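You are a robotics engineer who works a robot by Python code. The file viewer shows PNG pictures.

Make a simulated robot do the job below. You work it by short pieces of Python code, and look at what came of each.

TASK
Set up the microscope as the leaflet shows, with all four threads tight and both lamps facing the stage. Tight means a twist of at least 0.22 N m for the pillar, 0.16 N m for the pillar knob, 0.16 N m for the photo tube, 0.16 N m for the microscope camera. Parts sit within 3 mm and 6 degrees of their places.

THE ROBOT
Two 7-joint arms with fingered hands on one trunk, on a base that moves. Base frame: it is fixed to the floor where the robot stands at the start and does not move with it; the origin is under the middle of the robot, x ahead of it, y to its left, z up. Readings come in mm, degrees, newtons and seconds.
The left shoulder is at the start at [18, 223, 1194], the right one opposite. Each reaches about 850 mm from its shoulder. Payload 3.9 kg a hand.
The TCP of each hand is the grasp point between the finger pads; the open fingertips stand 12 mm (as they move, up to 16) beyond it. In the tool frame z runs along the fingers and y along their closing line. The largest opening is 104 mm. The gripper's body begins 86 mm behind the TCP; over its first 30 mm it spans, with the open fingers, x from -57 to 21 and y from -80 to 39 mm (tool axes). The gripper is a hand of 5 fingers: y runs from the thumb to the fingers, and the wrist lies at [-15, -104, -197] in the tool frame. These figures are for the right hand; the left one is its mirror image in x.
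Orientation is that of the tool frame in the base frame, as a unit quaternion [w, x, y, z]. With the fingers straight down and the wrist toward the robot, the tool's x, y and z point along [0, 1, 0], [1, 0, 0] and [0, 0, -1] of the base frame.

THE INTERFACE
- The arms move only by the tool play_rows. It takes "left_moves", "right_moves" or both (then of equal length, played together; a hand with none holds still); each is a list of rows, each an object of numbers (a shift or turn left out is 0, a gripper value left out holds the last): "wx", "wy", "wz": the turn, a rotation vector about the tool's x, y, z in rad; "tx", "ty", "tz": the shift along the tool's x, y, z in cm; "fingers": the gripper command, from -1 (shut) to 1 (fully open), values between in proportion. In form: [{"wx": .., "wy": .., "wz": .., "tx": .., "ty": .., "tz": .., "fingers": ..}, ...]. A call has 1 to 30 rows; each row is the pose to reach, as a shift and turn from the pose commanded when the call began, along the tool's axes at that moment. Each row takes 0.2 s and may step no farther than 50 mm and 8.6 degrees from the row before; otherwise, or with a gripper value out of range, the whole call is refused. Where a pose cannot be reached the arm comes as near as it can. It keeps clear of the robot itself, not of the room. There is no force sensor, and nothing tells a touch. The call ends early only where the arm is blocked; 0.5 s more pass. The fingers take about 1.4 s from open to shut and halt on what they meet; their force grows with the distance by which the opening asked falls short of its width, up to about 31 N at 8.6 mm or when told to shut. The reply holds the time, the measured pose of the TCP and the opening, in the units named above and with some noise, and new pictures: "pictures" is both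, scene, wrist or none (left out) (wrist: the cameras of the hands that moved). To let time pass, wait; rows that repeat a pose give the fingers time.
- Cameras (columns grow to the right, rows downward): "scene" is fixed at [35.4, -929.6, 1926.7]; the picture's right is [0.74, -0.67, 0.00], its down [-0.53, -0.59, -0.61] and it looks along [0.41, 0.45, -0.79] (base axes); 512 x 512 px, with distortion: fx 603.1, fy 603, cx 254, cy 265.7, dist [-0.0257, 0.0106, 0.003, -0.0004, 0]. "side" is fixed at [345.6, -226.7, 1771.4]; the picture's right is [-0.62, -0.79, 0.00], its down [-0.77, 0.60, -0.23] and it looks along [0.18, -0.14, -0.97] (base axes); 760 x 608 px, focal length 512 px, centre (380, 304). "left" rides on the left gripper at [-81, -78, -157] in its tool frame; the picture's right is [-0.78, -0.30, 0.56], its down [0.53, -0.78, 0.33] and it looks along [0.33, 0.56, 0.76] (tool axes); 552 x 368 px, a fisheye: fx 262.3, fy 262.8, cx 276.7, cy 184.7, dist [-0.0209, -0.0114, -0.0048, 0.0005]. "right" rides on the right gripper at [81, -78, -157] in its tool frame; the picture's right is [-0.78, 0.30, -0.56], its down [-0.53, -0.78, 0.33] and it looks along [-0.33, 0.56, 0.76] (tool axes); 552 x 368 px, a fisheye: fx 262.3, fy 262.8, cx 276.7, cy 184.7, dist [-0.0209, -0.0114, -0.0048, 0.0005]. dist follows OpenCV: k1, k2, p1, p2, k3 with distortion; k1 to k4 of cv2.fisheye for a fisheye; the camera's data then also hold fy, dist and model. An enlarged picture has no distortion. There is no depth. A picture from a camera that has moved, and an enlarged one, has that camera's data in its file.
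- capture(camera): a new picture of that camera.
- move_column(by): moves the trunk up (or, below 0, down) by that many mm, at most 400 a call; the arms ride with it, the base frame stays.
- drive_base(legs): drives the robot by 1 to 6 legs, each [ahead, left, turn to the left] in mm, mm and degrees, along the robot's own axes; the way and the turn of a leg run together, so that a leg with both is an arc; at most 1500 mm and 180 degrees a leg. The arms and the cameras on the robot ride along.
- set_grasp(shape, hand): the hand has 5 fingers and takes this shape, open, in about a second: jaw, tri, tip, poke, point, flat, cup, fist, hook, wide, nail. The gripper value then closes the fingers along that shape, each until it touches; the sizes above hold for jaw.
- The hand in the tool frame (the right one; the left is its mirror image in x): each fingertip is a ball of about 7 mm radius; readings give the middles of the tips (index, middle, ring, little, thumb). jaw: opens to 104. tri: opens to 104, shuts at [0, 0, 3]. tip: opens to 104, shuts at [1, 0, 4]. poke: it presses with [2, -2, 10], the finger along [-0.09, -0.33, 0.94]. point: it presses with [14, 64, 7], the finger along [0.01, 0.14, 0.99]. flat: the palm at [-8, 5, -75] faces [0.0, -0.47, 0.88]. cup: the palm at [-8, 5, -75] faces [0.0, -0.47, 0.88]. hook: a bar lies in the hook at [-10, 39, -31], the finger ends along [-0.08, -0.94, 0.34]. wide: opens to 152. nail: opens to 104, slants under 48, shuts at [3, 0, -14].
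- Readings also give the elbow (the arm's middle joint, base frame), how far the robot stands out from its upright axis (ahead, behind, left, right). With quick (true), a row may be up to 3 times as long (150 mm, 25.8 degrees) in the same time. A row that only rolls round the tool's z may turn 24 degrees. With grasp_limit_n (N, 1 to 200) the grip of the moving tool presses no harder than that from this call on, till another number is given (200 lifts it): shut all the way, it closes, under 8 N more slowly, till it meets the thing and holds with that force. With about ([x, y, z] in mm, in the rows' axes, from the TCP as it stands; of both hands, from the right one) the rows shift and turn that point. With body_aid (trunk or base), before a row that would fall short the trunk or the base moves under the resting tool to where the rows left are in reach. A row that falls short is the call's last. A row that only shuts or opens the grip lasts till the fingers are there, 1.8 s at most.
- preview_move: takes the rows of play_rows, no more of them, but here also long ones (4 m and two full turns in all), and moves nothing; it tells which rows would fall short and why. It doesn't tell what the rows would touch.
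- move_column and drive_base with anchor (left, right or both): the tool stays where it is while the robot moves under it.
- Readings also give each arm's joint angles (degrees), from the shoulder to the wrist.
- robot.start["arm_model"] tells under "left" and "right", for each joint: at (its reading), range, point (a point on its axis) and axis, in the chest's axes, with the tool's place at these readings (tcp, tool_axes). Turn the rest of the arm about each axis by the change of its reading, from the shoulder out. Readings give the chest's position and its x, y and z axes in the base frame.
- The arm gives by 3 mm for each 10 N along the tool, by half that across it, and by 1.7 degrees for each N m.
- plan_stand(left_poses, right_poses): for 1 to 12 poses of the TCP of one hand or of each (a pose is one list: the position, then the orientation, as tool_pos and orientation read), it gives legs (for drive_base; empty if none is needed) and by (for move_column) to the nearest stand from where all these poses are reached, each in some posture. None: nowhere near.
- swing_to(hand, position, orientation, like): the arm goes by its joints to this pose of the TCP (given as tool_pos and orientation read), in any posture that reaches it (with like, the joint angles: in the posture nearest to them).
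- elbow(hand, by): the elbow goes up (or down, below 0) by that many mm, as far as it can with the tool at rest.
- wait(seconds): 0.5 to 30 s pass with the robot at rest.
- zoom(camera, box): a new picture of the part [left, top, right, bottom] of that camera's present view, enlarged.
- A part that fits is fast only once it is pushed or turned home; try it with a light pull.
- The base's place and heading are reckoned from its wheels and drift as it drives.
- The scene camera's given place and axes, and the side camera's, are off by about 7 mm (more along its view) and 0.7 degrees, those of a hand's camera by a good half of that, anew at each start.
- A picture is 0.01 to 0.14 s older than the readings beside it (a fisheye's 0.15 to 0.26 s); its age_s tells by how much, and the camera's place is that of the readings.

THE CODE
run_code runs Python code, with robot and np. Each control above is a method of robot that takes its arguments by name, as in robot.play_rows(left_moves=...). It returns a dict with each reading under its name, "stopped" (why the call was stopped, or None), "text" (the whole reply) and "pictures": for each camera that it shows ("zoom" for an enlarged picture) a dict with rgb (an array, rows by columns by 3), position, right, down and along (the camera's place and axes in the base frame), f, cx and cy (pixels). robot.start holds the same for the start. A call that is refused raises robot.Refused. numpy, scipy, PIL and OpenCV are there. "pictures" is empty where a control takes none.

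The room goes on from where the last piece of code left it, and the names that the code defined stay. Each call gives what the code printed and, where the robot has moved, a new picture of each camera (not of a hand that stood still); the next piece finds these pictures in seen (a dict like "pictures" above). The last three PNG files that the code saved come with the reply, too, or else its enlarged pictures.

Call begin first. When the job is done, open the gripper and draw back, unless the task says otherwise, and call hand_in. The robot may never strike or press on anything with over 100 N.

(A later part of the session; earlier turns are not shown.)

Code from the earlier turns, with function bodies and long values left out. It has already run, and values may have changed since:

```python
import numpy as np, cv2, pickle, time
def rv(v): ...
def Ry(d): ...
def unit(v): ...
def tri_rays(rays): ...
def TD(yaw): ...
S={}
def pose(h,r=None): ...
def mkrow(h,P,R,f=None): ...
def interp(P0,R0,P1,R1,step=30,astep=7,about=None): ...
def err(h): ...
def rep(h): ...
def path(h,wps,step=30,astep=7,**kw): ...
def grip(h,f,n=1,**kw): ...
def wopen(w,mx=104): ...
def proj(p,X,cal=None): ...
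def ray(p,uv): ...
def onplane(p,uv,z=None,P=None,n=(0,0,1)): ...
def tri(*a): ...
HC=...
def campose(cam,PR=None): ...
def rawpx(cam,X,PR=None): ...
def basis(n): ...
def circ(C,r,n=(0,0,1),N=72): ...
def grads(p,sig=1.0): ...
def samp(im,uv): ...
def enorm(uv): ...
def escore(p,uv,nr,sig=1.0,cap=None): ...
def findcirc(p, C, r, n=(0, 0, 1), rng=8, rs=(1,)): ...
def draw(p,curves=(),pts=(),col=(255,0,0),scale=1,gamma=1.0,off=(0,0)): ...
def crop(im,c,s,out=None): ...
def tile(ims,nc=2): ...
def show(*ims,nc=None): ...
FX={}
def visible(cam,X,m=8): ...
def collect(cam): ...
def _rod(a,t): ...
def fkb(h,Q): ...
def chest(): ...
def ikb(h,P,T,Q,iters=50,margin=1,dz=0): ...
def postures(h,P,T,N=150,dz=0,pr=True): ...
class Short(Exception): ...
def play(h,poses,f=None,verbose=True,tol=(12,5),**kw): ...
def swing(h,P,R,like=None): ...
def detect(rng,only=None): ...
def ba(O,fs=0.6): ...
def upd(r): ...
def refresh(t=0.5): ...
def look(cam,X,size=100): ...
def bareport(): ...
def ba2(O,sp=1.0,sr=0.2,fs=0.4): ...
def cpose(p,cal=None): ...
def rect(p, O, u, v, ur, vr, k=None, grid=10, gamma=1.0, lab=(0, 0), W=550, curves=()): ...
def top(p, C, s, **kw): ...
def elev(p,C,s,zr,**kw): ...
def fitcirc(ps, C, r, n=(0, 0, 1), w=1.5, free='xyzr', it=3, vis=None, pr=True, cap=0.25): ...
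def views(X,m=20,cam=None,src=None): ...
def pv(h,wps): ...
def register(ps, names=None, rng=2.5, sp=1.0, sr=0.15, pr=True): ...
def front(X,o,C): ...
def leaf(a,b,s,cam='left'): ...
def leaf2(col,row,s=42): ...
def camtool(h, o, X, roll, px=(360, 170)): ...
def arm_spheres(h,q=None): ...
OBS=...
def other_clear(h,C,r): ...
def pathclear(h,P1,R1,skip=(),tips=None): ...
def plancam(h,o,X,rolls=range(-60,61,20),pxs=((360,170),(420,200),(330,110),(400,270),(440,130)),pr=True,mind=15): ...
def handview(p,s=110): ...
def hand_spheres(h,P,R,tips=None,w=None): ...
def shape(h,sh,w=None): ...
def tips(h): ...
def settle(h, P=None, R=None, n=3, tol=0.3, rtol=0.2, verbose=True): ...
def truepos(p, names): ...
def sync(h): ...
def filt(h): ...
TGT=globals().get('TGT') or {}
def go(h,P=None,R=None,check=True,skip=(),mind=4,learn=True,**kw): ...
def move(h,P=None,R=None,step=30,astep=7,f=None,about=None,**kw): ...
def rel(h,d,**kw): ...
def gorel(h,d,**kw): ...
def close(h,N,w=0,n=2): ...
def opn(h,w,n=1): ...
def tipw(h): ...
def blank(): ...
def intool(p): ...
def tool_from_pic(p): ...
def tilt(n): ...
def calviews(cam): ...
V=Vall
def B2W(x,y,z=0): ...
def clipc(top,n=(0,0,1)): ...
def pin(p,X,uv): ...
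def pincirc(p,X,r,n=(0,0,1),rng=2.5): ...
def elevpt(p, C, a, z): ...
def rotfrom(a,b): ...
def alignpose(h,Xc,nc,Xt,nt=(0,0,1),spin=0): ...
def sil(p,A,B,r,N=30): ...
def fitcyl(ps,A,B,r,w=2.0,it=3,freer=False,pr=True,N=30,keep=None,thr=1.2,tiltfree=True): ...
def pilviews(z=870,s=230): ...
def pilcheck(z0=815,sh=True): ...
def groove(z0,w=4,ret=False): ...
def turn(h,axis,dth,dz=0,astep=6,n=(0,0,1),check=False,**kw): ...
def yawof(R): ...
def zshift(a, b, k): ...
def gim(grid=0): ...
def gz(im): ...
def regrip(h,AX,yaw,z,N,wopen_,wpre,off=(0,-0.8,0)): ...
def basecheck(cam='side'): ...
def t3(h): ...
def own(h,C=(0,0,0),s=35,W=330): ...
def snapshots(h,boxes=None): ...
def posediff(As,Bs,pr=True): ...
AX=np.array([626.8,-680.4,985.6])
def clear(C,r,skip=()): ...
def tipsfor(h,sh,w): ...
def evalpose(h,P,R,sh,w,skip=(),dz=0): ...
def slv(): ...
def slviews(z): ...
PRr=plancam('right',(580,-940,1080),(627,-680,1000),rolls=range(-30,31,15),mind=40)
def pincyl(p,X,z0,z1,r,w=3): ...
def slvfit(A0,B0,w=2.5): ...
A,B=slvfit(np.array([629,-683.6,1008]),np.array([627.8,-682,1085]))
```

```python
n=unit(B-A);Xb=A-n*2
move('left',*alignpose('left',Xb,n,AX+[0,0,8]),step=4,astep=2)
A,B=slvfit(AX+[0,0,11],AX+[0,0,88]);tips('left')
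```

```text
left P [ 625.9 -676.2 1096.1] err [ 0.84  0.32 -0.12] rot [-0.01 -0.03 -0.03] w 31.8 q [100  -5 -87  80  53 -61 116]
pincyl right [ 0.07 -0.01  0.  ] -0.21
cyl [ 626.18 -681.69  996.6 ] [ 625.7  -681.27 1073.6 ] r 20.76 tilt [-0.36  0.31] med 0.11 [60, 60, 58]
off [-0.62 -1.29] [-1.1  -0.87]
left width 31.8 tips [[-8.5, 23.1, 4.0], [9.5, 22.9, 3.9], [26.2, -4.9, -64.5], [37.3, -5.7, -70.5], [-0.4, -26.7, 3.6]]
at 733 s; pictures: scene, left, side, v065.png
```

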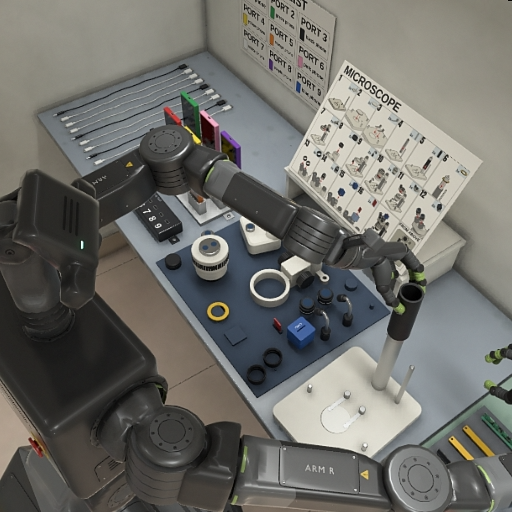

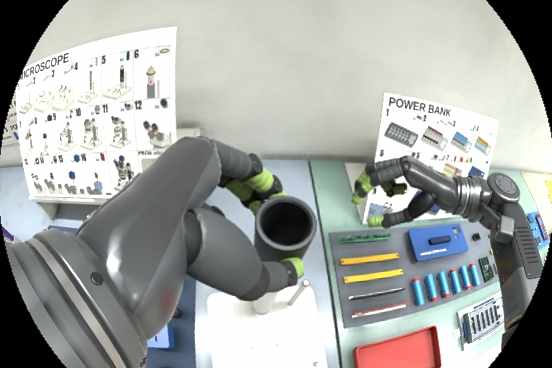

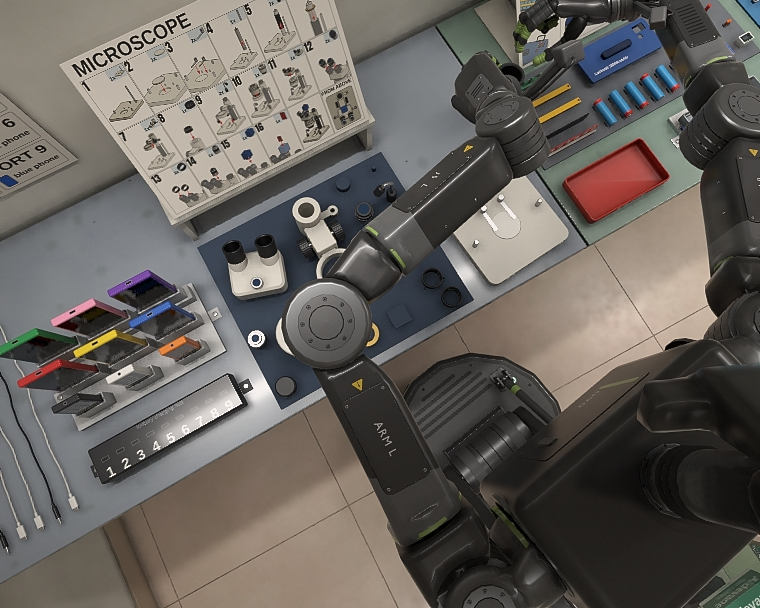

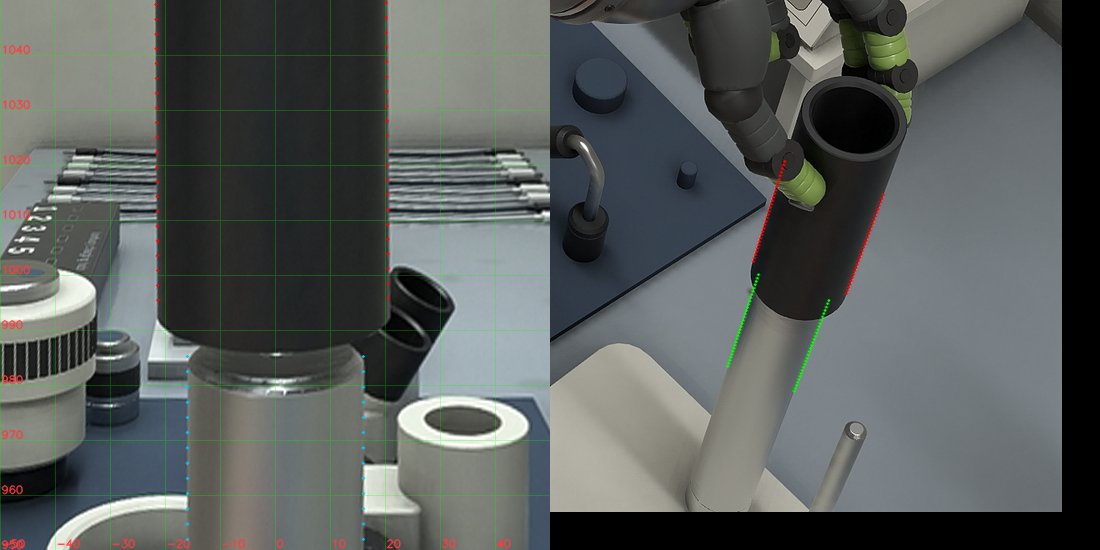

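```python
lib20=r'''
def descend(h,steps,n=(0,0,-1),lim=2.2,step=3,verbose=True):
    n=unit(n);e0=S.get('e0',0)
    for d in steps:
        rel(h,n*d,step=step,verbose=False);e,w=err(h);lag=-e@n
        if verbose:print('z %.1f lag %.1f'%(pose(h)[0][2],lag),'side',(e+lag*n).round(1),'rot',w.round(1),'w',S['r'][h+'_gripper_width'])
        if lag>lim:print('contact');return False
    return True
'''
open('lib20.py','w').write(lib20); exec(lib20)
rel('left',(0.7,1.1,-3),step=2)
ok=descend('left',[4,3,3,5,10],step=2)
p=look('right',(AX[0],AX[1],985),130);show(elev(p,AX,50,(930,1030),grid=10))
```

```text
left P [ 625.5 -675.3 1094.4] err [-0.26  0.12  1.18] rot [-0.08 -0.11 -0.01] w 31.8 q [100  -5 -87  81  53 -61 116]
z 1088.3 lag -0.9 side [-0.5 -0.6  0. ] rot [-0.1  0.1  0. ] w 31.8
z 1085.6 lag -0.6 side [-0.2 -0.2  0. ] rot [-0.1  0.1  0. ] w 31.8
z 1082.5 lag -0.7 side [-0.6 -0.9  0. ] rot [-0.1 -0.1 -0. ] w 32.6
z 1077.7 lag -0.5 side [ 1.3 -0.2  0. ] rot [-0.1 -0.1 -0. ] w 32.7
z 1069.3 lag 1.1 side [0.4 0.6 0. ] rot [-0.1 -0.1 -0. ] w 32.8
at 739 s; pictures: scene, left, side, v066.png
```

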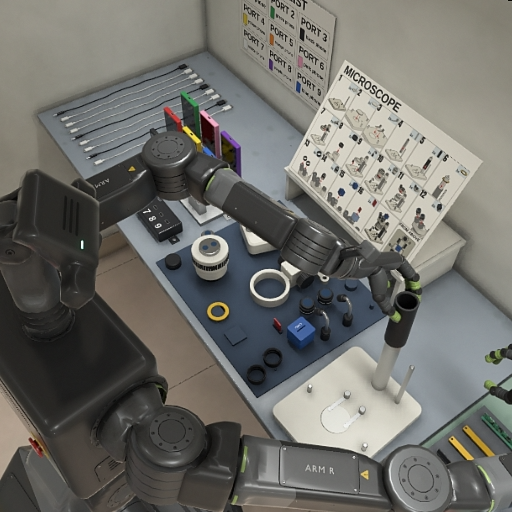

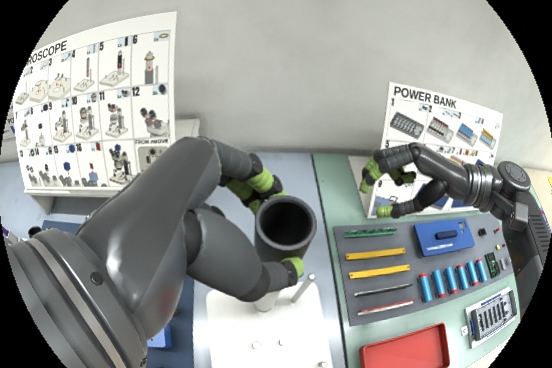

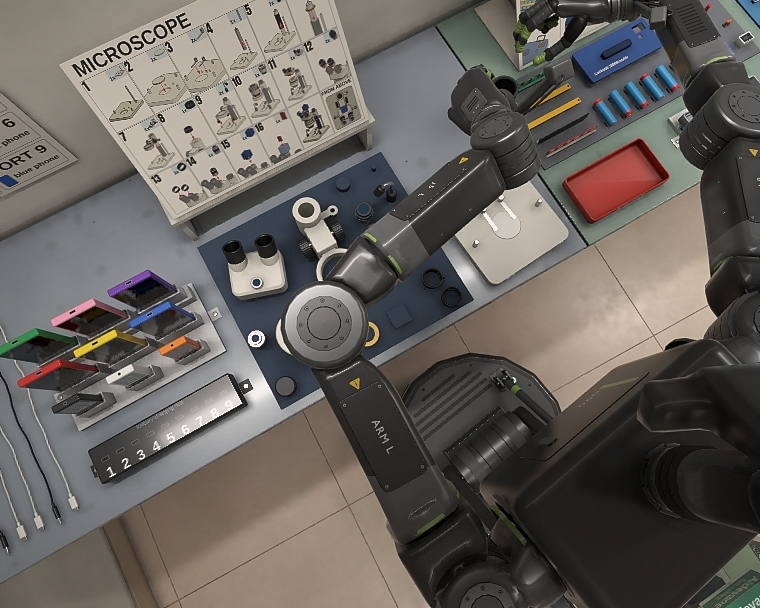

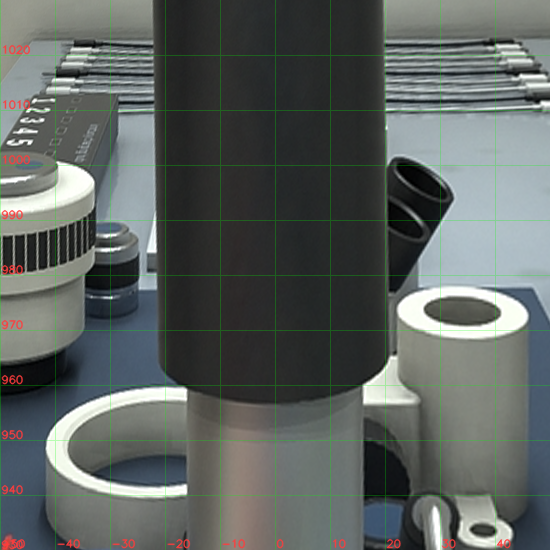

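```python
P,R=TGT['left'];print(pathclear('left',P-[0,0,186],R),pv('left',[(P-[0,0,186],R)]))
ok=descend('left',[12]*14+[8,5,3,2,2],step=4,lim=2.6)
p=look('right',(AX[0],AX[1],850),260);pc=look('scene',(AX[0],AX[1],880),260);show(elev(p,AX,120,(770,1010),grid=20),pc)
```

```text
[(-0.6, 'pillar'), (11.6, 'pstud'), (43.1, 'rod')] None
z 1056.2 lag -0.0 side [0.3 1.  0. ] rot [-0. -0. -0.] w 32.8
z 1043.7 lag -0.5 side [-0.3  0.8  0. ] rot [-0.2 -0.   0. ] w 32.8
z 1032.1 lag -0.1 side [1.9 0.7 0. ] rot [-0.2 -0.   0. ] w 32.8
z 1019.3 lag -0.9 side [ 0.4 -1.4  0. ] rot [-0.2 -0.   0. ] w 32.6
z 1007.6 lag -0.6 side [ 1.5 -1.   0. ] rot [-0.2 -0.1  0.2] w 32.5
z 997.5 lag 1.3 side [ 1.4 -0.5  0. ] rot [-0.2 -0.   0. ] w 32.4
z 984.3 lag 0.1 side [ 1.4 -0.7  0. ] rot [-0.   0.1 -0.1] w 32.4
z 972.4 lag 0.2 side [-0.1 -0.5  0. ] rot [-0.1  0.1  0. ] w 32.4
z 960.8 lag 0.6 side [ 1.  -0.3  0. ] rot [-0. -0. -0.] w 32.3
z 948.7 lag 0.5 side [-0.1  0.2  0. ] rot [-0.1 -0.1 -0. ] w 32.3
z 935.2 lag -1.0 side [0.1 0.2 0. ] rot [-0.1 -0.1 -0. ] w 32.3
z 924.8 lag 0.6 side [ 1.3 -0.5  0. ] rot [-0.1  0.  -0.1] w 31.9
z 911.4 lag -0.8 side [ 0.3 -0.5  0. ] rot [-0.1  0.1  0. ] w 31.9
z 900.6 lag 0.4 side [-0.6  0.   0. ] rot [-0.2  0.   0.1] w 31.9
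z 892.2 lag -0.0 side [0.6 0.6 0. ] rot [-0.2 -0.   0. ] w 31.9
z 886.1 lag -1.1 side [0.4 0.1 0. ] rot [-0.2  0.   0.1] w 31.9
z 884.4 lag 0.2 side [ 0.3 -0.2  0. ] rot [-0.2  0.   0.1] w 31.9
z 883.5 lag 1.3 side [-0.2 -0.3  0. ] rot [-0.2 -0.   0. ] w 31.9
z 883.1 lag 2.9 side [-0.4 -0.2  0. ] rot [-0.2 -0.2  0. ] w 32.1
contact
at 756 s; pictures: scene, left, side, v067.png
```

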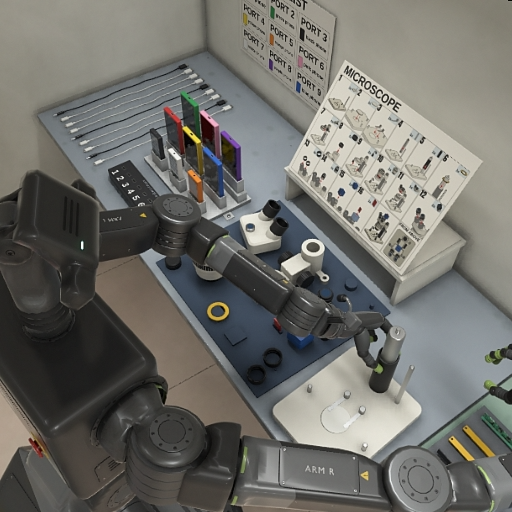

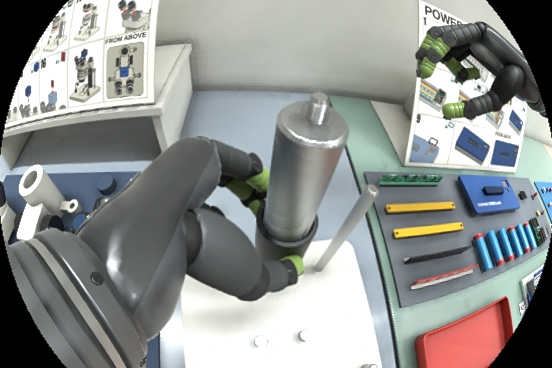

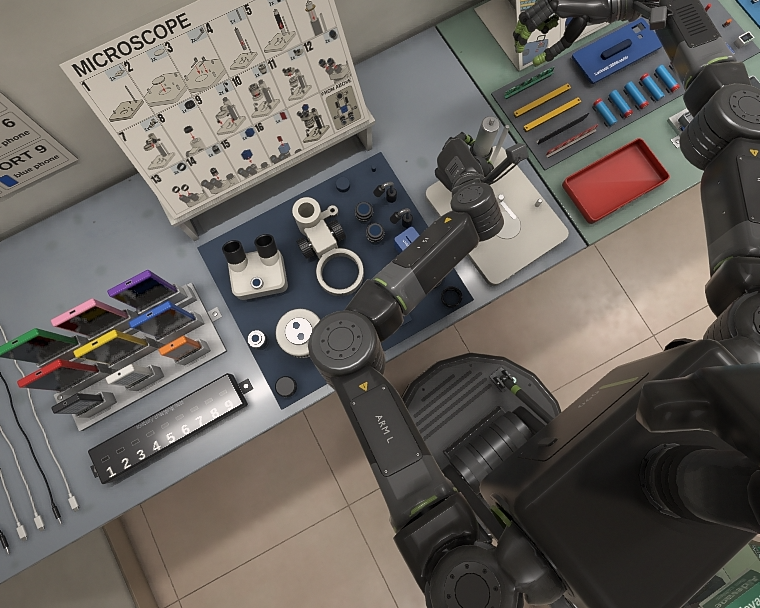

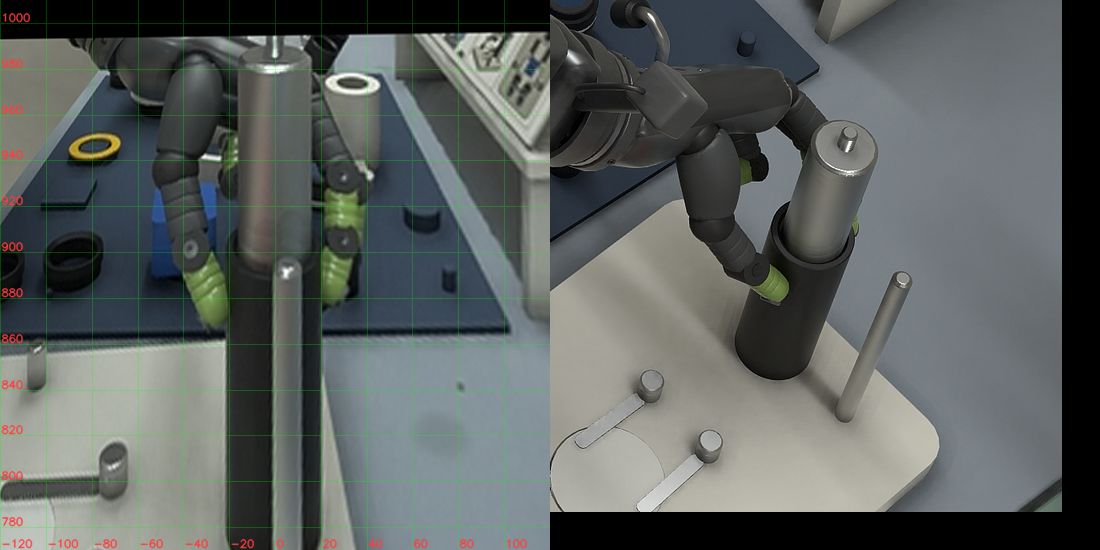

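```python
rel('left',(0,0,2.5));opn('left',62);OBS['sleeve']=(AX[0],AX[1],21,780,902)
rel('left',(-5,55,25),step=10);go('left',(600,-520,980),TD(0)@Ry(-30))
go('left',(560,-260,900),TD(-10))
pw=look('left',FX['washer'],90);register([pw],['washer']);ps=look('side',FX['washer'],100);pc=look('scene',FX['washer'],100)
show(elev(pw,FX['washer'],35,(735,805),grid=5,gamma=0.6),elev(pc,FX['washer'],35,(735,805),grid=5,gamma=0.6))
```

```text
left P [ 625.8 -675.6  883.1] err [ 0.04 -0.18  0.38] rot [-0.19 -0.07 -0.11] w 33.0 q [ 73  -5 -93  76  24 -52 121]
left width 60.8 tips [[-8.4, 37.8, 3.5], [8.4, 38.2, 4.2], [24.5, -7.3, -56.3], [36.1, -8.6, -62.8], [0.7, -39.3, 2.3]]
left P [ 619.8 -619.2  907.8] err [-0.96  1.22  0.08] rot [-0.01 -0.03 -0.03] w 60.8 q [ 76   5 -92  89  26 -56 122]
left P [ 600.4 -520.8  979.8] err [ 0.4 -0.8 -0.2] rot [ 0.16 -0.04 -0.16] w 60.8 q [ 90  19 -91 106  46 -64 108]
left P [ 560.5 -258.8  900.4] err [0.5 1.2 0.4] rot [ 0.07 -0.09  0.02] w 60.8 q [  95   52 -108  126   45  -64   78]
reg [ 0.66 -0.12  0.06] [-0.01 -0.03  0.02] [('washer', 0.02)]
at 765 s; pictures: scene, left, side, v068.png
```

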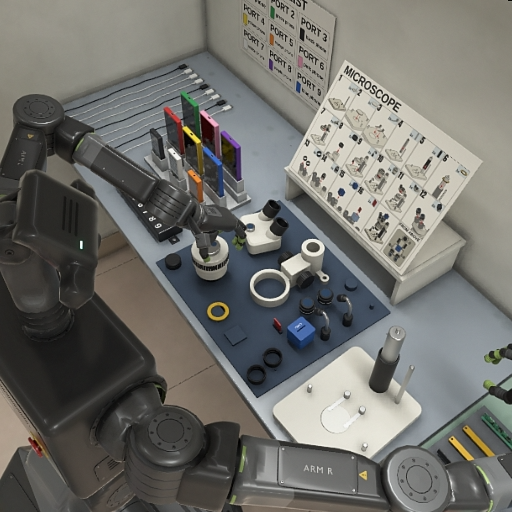

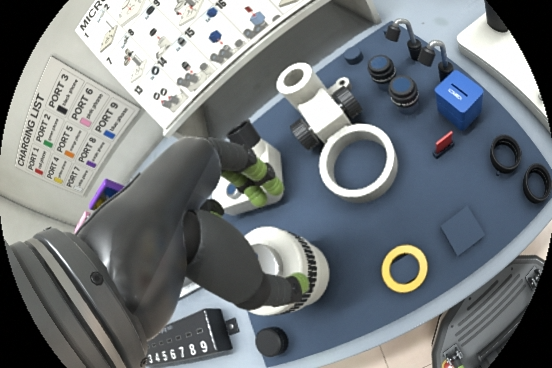

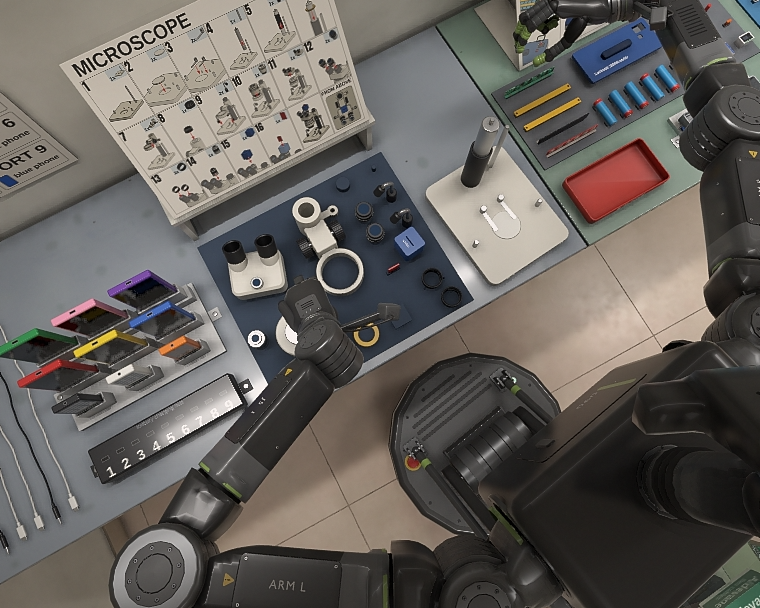

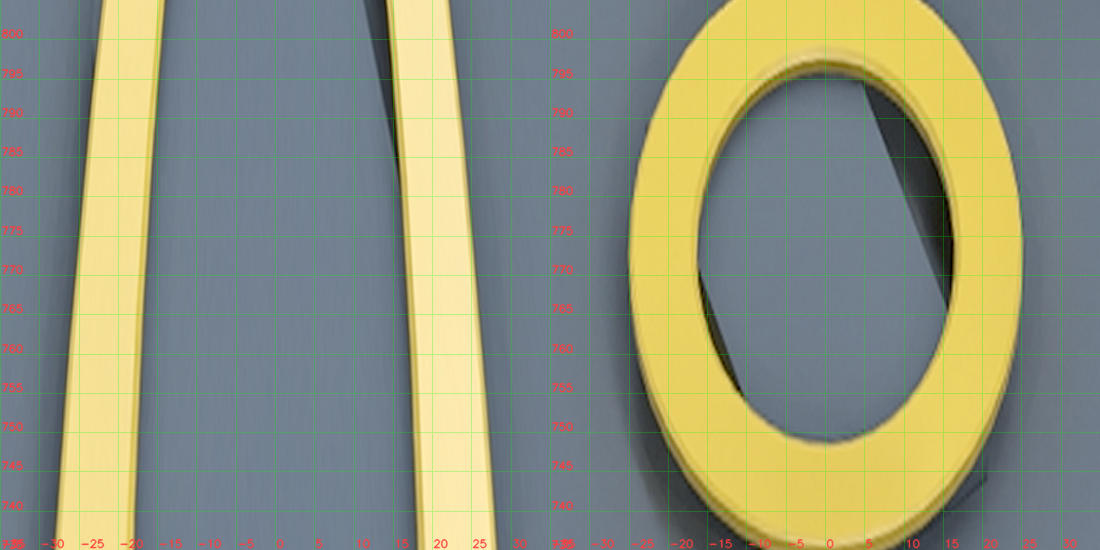

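```python
X=FX['washer']-[0,0,3]
old=[p for p in V if p.get('g')=='wash' and p['cam'] in HC]
show(top(pw,X,35,grid=5,gamma=0.55),top(pc,X,35,grid=5,gamma=0.55),top(old[0],X,35,grid=5,gamma=0.55),top(old[-3],X,35,grid=5,gamma=0.55))
```

```text
at 765 s; pictures: v069.png
```

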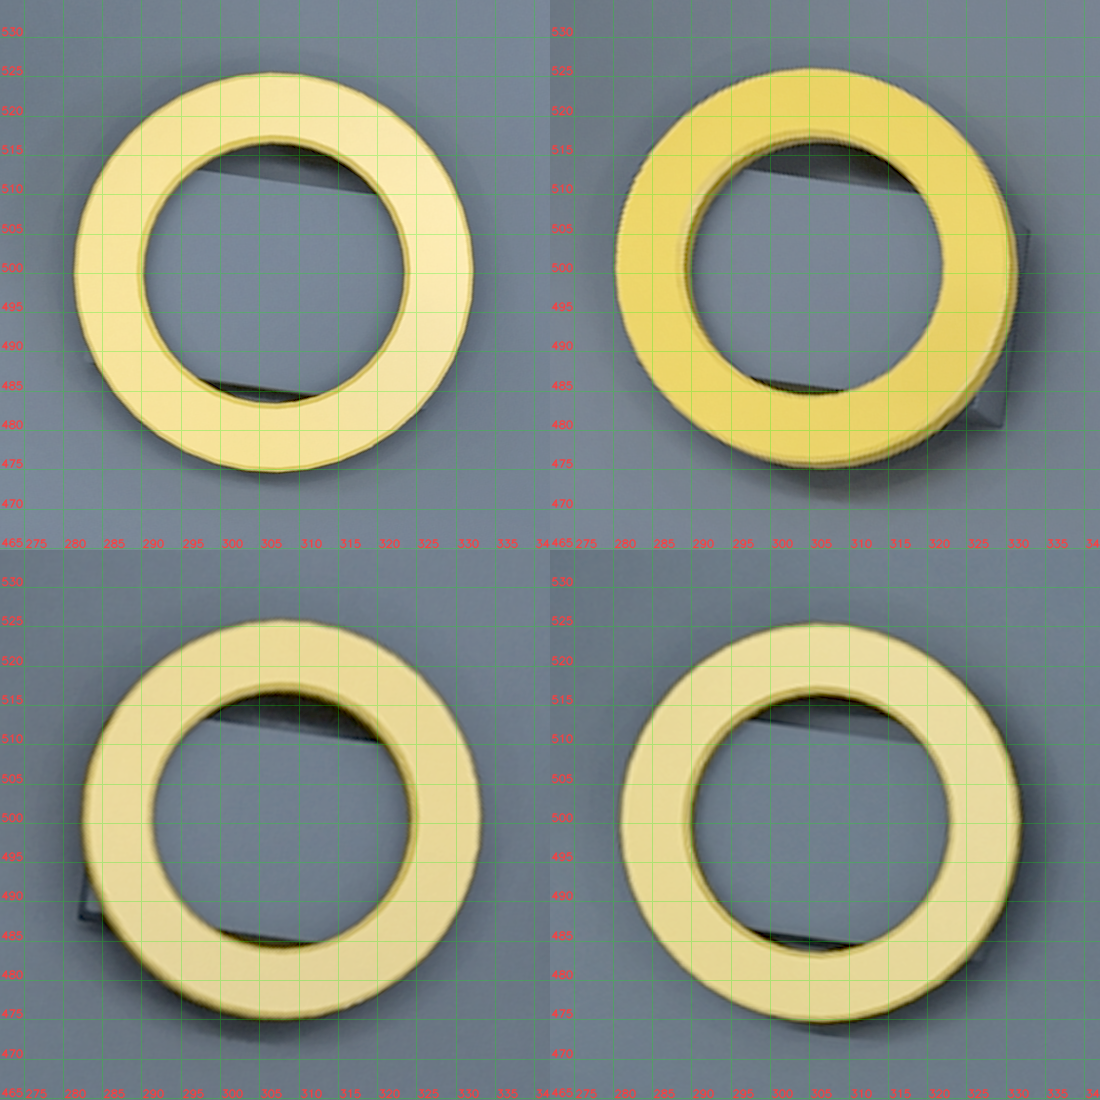

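```python
go('left',(560,-230,1000),TD(-10));go('left',(520,-80,1030),TD(-20))
go('right',(580,-850,1060),TD(20))
go('right',(500,-620,1020),TD(15));opn('right',62)
X=FX['washer'];R=TD(2);P=X-R@[0,-0.8,0]
go('right',(520,-420,900),TD(10))
go('right',(P[0],P[1],830),R);go('right',(P[0],P[1],795),R,step=10)
def intoolfit(h,C0,r,n=(0,0,1),free='xyz',size=100,w=2.5,**kw):
    P,R=pose(h);p=look(h,P+R@np.array(C0,float),size);q=intool(p);C,r,n=fitcirc([q],C0,r,n,free=free,w=w,**kw);return q,C,n
q,C,n=intoolfit('right',(0,-0.8,795-773.6),24.95)
d=R@(C-[0,-0.8,795-773.6]);print(d)
move('right',(P[0]+d[0]*0.7,P[1]+d[1]*0.7,781),step=4)
descend('right',[1.5,1,1,1],lim=1.6,step=1)
q,C,n=intoolfit('right',(0,-0.8,4.5),24.95);tips('right');show(draw(q,[circ(C,24.95)]))
```

```text
left P [ 559.9 -227.9 1001. ] err [-0.1  2.1  1. ] rot [0.09 0.07 0.02] w 60.8 q [ 107   59 -101  127   64  -68   65]
left P [ 517.5  -77.4 1027.3] err [-2.5  2.6 -2.7] rot [-0.15 -0.38  0.05] w 60.8 q [109  89 -96 124  86 -63  18]
right P [ 579.9 -848.8 1058.5] err [-0.1  1.2 -1.5] rot [-0.09  0.07 -0.05] w 28.6 q [ 95  83 -77 100  95 -68  -3]
right P [ 500.8 -618.6 1020. ] err [0.8 1.4 0. ] rot [ 0.07  0.09 -0.21] w 28.6 q [ 94  68 -79 138  69 -77  57]
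right width 61.1 tips [[9.4, 38.3, 4.1], [-7.9, 38.3, 4.3], [-25.2, -7.2, -55.5], [-36.0, -8.3, -62.3], [0.0, -38.9, 2.4]]
right P [ 519.3 -422.2  900.2] err [-0.7 -2.2  0.2] rot [-0.15 -0.18 -0.02] w 60.9 q [ 80  24 -92 123  39 -89  89]
right P [ 500.7 -306.8  829. ] err [ 0.17  0.18 -1.  ] rot [ 0.01 -0.32 -0.06] w 60.9 q [ 71   1 -98 103  31 -95 101]
right P [ 501.1 -305.3  794.1] err [ 0.57  1.68 -0.9 ] rot [ 0.   -0.16 -0.06] w 60.9 q [  68    1 -100   99   28  -92  102]
circ [-0.78 -2.9  19.1 ] r 24.95 n  med 0.09 N 96
[-2.07 -0.85  2.3 ]
right P [ 497.8 -307.   780.2] err [-1.29  0.57 -0.8 ] rot [ 0.   -0.16 -0.06] w 60.9 q [  67    1 -101   98   26  -90  102]
z 779.8 lag 0.3 side [ 1.1 -0.9  0. ] rot [ 0.  -0.2 -0.1] w 60.9
z 778.7 lag 0.2 side [ 1.  -0.8  0. ] rot [ 0.  -0.2 -0.1] w 60.9
z 776.6 lag -0.9 side [ 1.6 -0.5  0. ] rot [ 0.  -0.2 -0.1] w 60.9
z 776.5 lag 0.0 side [ 1.4 -0.3  0. ] rot [ 0.1 -0.2 -0.1] w 60.9
circ [ 0.69 -1.87  2.35] r 24.95 n  med 0.09 N 92
right width 62.2 tips [[9.4, 38.3, 4.1], [-8.9, 38.1, 4.1], [-25.2, -7.2, -55.5], [-36.0, -8.3, -62.3], [0.0, -38.9, 2.4]]
at 786 s; pictures: scene, right, left, side, v070.png
```

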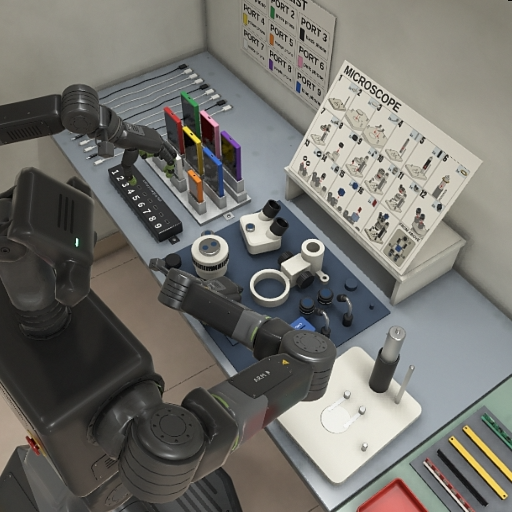

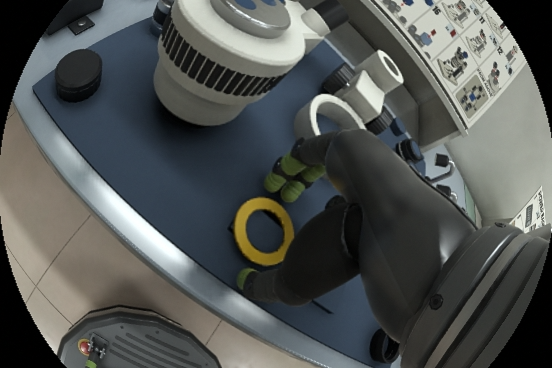

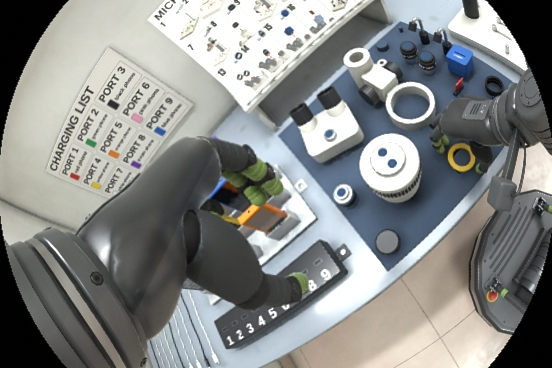

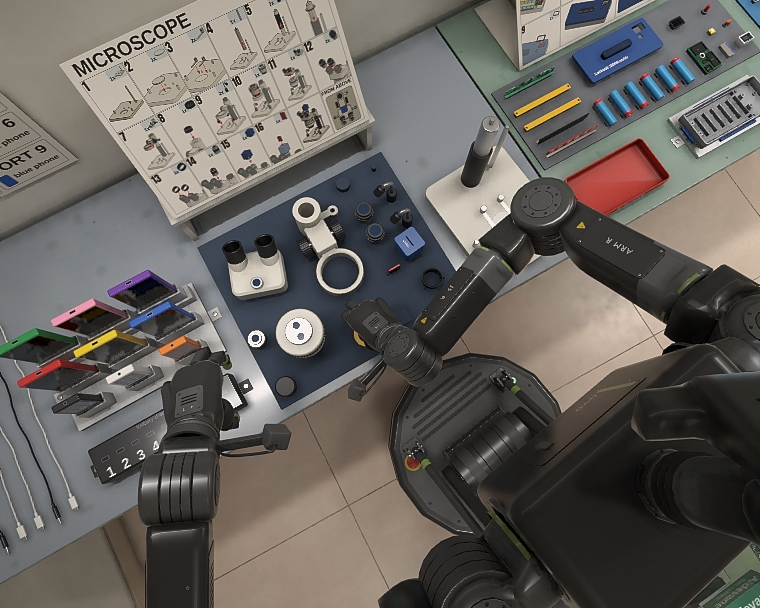

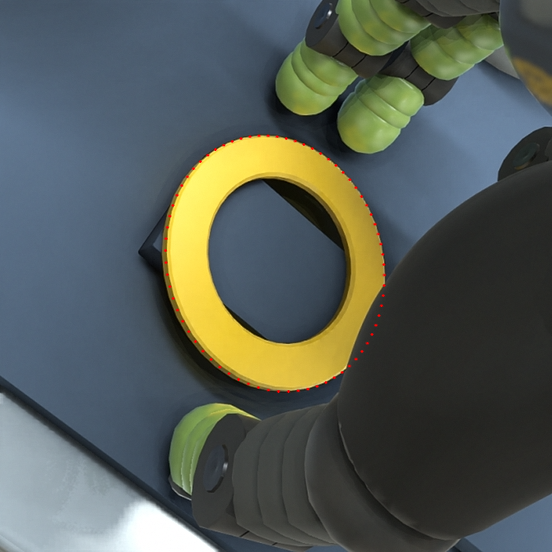

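```python
descend('right',[0.8],lim=1.6,step=1)
opn('right',54);close('right',5)
q,C,n=intoolfit('right',(0,-0.8,2.5),24.95,free='xyzn')
rel('right',(0,0,4),step=1.5)
q,C,n=intoolfit('right',C,24.95,n,free='xyzn');refresh(8)
q,C,n=intoolfit('right',C,24.95,n,free='xyzn');tips('right');show(draw(q,[circ(C,24.95,n)]))
```

```text
z 776.2 lag 0.5 side [ 1.1 -0.1  0. ] rot [-0.1 -0.2  0.1] w 61.1
right width 53.5 tips [[9.7, 33.2, 4.3], [-8.8, 35.8, 3.2], [-25.2, -7.2, -55.5], [-36.0, -8.3, -62.3], [0.5, -36.4, 3.4]]
right width 53.9 tips [[9.5, 33.5, 4.1], [-8.7, 33.6, 4.5], [-25.6, -7.6, -54.6], [-36.0, -8.3, -62.3], [-0.3, -35.8, 2.6]]
circ [0.68 0.74 3.74] r 24.95 n [-0.008, 0.036, 0.999] med 0.06 N 91
right P [ 500.6 -306.6  780.1] err [1.51 0.97 0.4 ] rot [-0.08 -0.08 -0.06] w 54.0 q [  67    1 -102   98   27  -90  102]
circ [1.08 0.92 6.22] r 24.95 n [-0.018, 0.031, 0.999] med 0.07 N 96
circ [1.07 0.86 6.18] r 24.95 n [-0.015, 0.033, 0.999] med 0.06 N 96
right width 54.0 tips [[9.5, 33.5, 4.1], [-8.7, 33.6, 4.5], [-25.6, -7.6, -54.6], [-36.0, -8.3, -62.3], [-0.3, -35.8, 2.6]]
at 807 s; pictures: scene, right, side, v071.png
```

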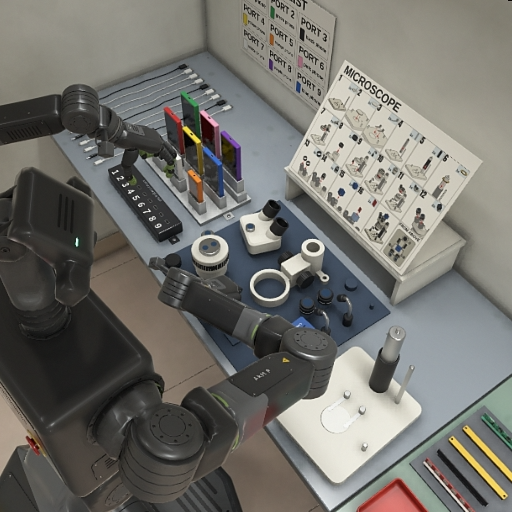

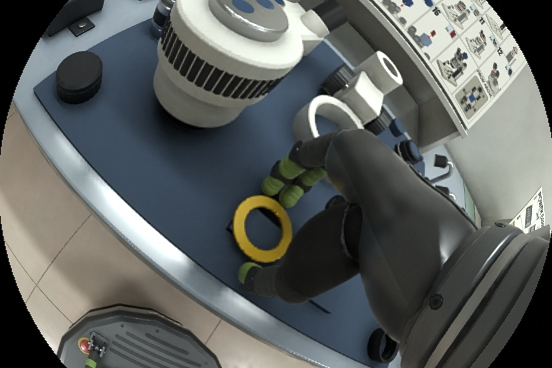

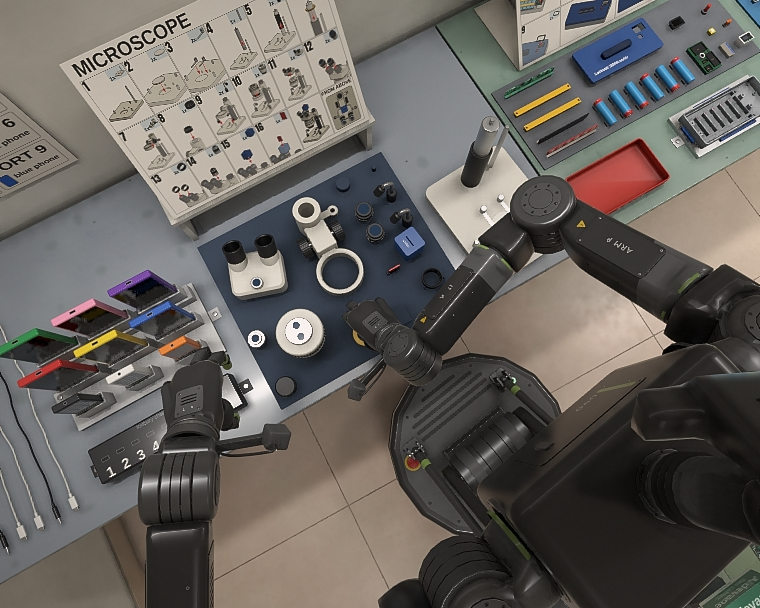

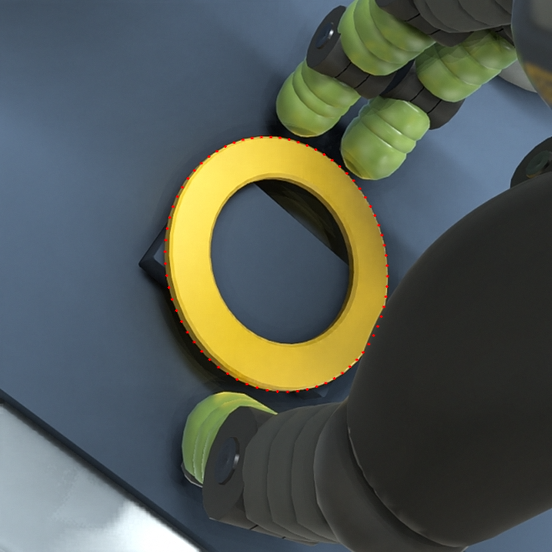

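```python
opn('right',60);opn('right',50)
move('right',TGT['right'][0]*[1,1,0]+[0.8,0.5,777.3],step=1.5)
q,C,n=intoolfit('right',(0,-0.8,3.7),24.95,free='xyz')
close('right',5)
q,C,n=intoolfit('right',(0,-0.8,3.7),24.95,free='xyzn');show(draw(q,[circ(C,24.95,n)]))
```

```text
right width 59.0 tips [[8.9, 36.5, 4.4], [-8.1, 37.0, 4.2], [-25.6, -7.6, -54.6], [-36.0, -8.3, -62.3], [-0.1, -36.8, 2.7]]
right width 49.4 tips [[9.0, 32.2, 4.1], [-9.0, 32.1, 3.8], [-25.2, -7.0, -55.4], [-36.0, -8.3, -62.3], [0.3, -32.3, 2.4]]
right P [ 501.  -305.8  778.3] err [1.11 1.27 1.  ] rot [-0.08 -0.08 -0.06] w 49.8 q [  67    1 -102   98   26  -90  102]
circ [0.79 0.04 3.34] r 24.95 n  med 0.06 N 92
right width 42.5 tips [[9.1, 28.4, 4.7], [-9.1, 28.4, 4.8], [-25.2, -4.5, -63.9], [-37.2, -5.8, -69.5], [-0.1, -29.8, 3.0]]
circ [-0.31  1.27  6.55] r 24.95 n [-0.026, 0.014, 1.0] med 0.16 N 91
at 813 s; pictures: scene, right, side, v072.png
```

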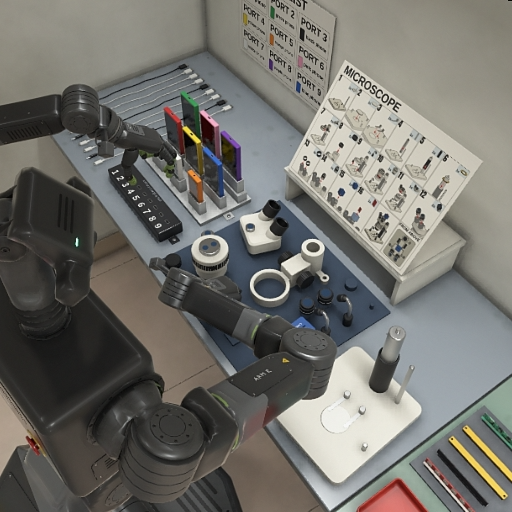

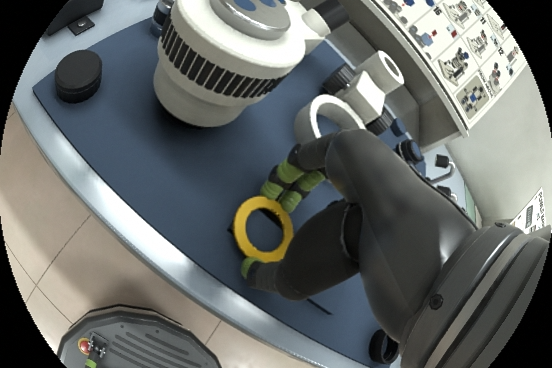

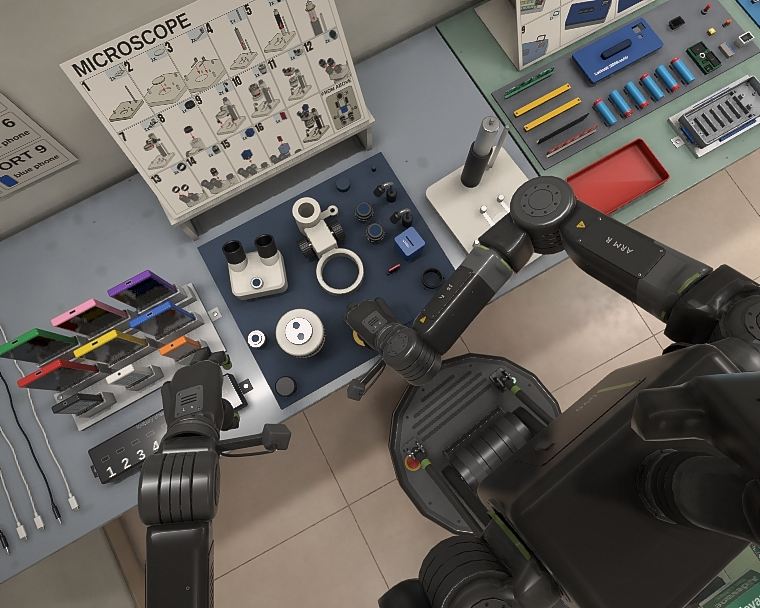

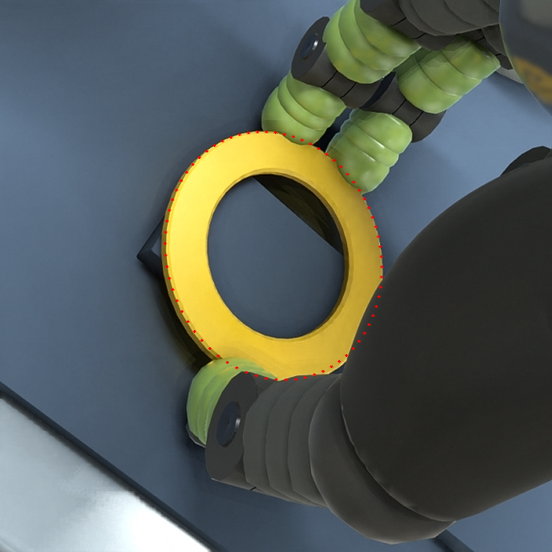

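```python
q,C0,n=intoolfit('right',(0.5,-0.5,4.0),16.6,free='xy',w=1.5)
rel('right',(0,0,4),step=1.5)
for t in (0.5,5,10):
    refresh(t);q,C,n=intoolfit('right',C0,16.6,free='xy',w=1.5)
tips('right');show(draw(q,[circ(C,16.6,n)]))
```

```text
circ [ 0.55 -0.3   4.  ] r 16.60 n  med 0.09 N 96
right P [ 499.8 -306.1  781. ] err [-0.09  0.97 -0.3 ] rot [-0.08 -0.08 -0.06] w 42.5 q [  67    1 -102   98   27  -90  102]
circ [ 0.53 -0.27  4.  ] r 16.60 n  med 0.14 N 94
circ [ 0.52 -0.27  4.  ] r 16.60 n  med 0.14 N 95
circ [ 0.89 -0.18  4.  ] r 16.60 n  med 0.08 N 95
right width 41.8 tips [[9.1, 28.4, 4.7], [-9.1, 28.4, 4.8], [-25.2, -4.5, -63.9], [-37.2, -5.8, -69.5], [-0.1, -29.8, 3.0]]
at 829 s; pictures: scene, right, side, v073.png
```

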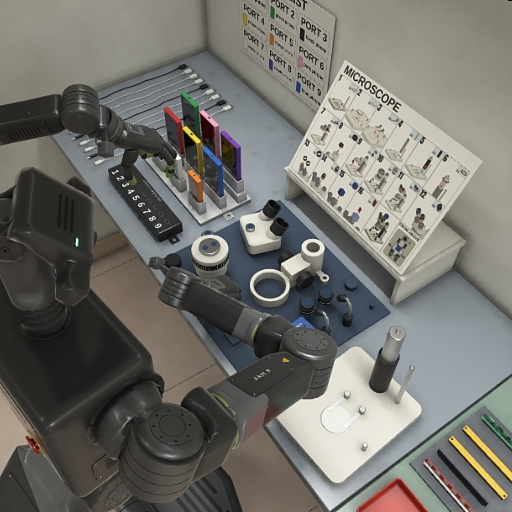

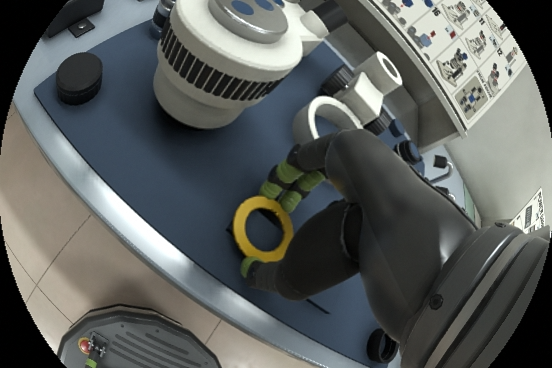

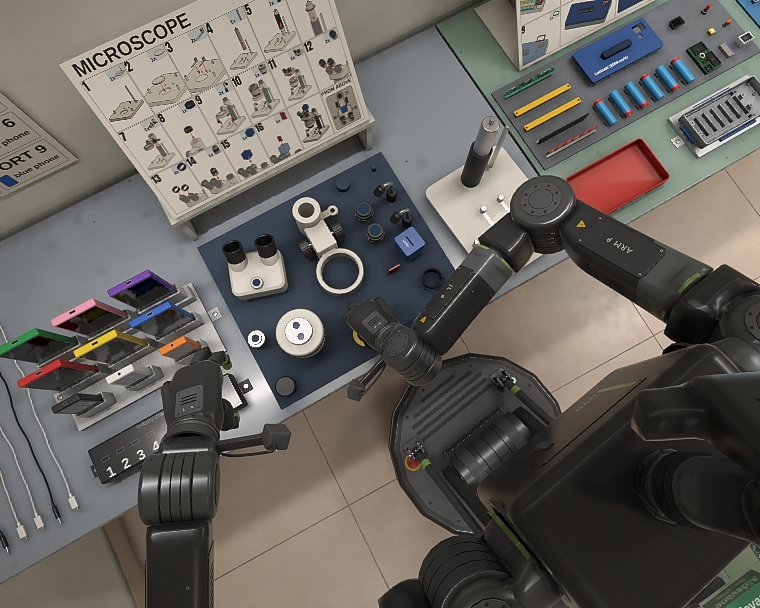

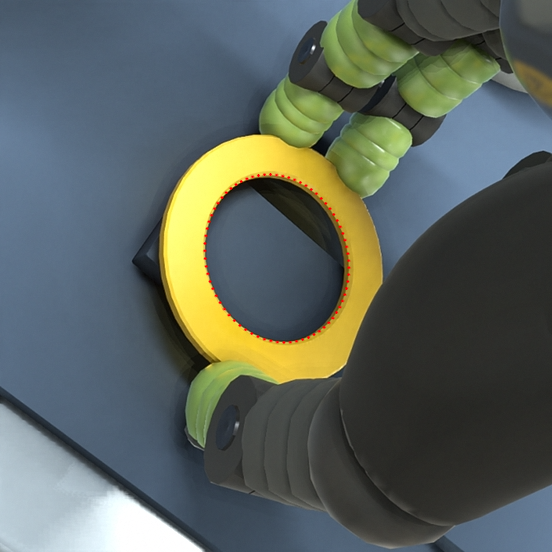

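```python
def wchk():
    q,C,n=intoolfit('right',C0,16.6,free='xy',w=2);w=S['r']['right_gripper_width']
    if np.linalg.norm(C[:2]-C0[:2])>1.5 or w<38:print('moved in the grip',C,w);show(q);raise Short('slip')
    return q
rel('right',(0,0,14),step=4);wchk()
for P,y in [((495,-380,797),2),((500,-460,810),5),((510,-560,830),10),((540,-660,835),15)]:
    go('right',P,TD(y),step=7,astep=2,skip=['base']);q=wchk()
show(q)
```

```text
right P [ 500.4 -307.4  795.5] err [ 0.51 -0.33  0.2 ] rot [-0.08 -0.08 -0.06] w 41.8 q [  68    1 -100  100   28  -92  102]
circ [ 0.85 -0.21  4.  ] r 16.60 n  med 0.09 N 95
right P [ 494.2 -382.   795.5] err [-0.8 -2.  -1.5] rot [ 0.08 -0.08 -0.06] w 41.8 q [  69   14 -102  112   26  -91  102]
circ [ 0.95 -0.11  4.  ] r 16.60 n  med 0.09 N 77
right P [ 500.6 -459.2  810.2] err [0.6 0.8 0.2] rot [-0.17  0.15 -0.06] w 41.8 q [  72   29 -103  123   26  -85   98]
circ [ 0.89 -0.17  4.  ] r 16.60 n  med 0.10 N 84
right P [ 510.1 -560.8  831.7] err [ 0.1 -0.8  1.7] rot [-0.09  0.07 -0.02] w 42.1 q [  78   51 -105  130   27  -69   85]
circ [ 0.56 -0.05  4.  ] r 16.60 n  med 0.09 N 82
right P [ 541.9 -661.2  835.2] err [ 1.9 -1.2  0.2] rot [0.07 0.09 0.11] w 42.1 q [  84   68 -109  124   38  -48   63]
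circ [ 0.52 -0.15  4.  ] r 16.60 n  med 0.07 N 83
at 846 s; pictures: scene, right, side, v074.png
```

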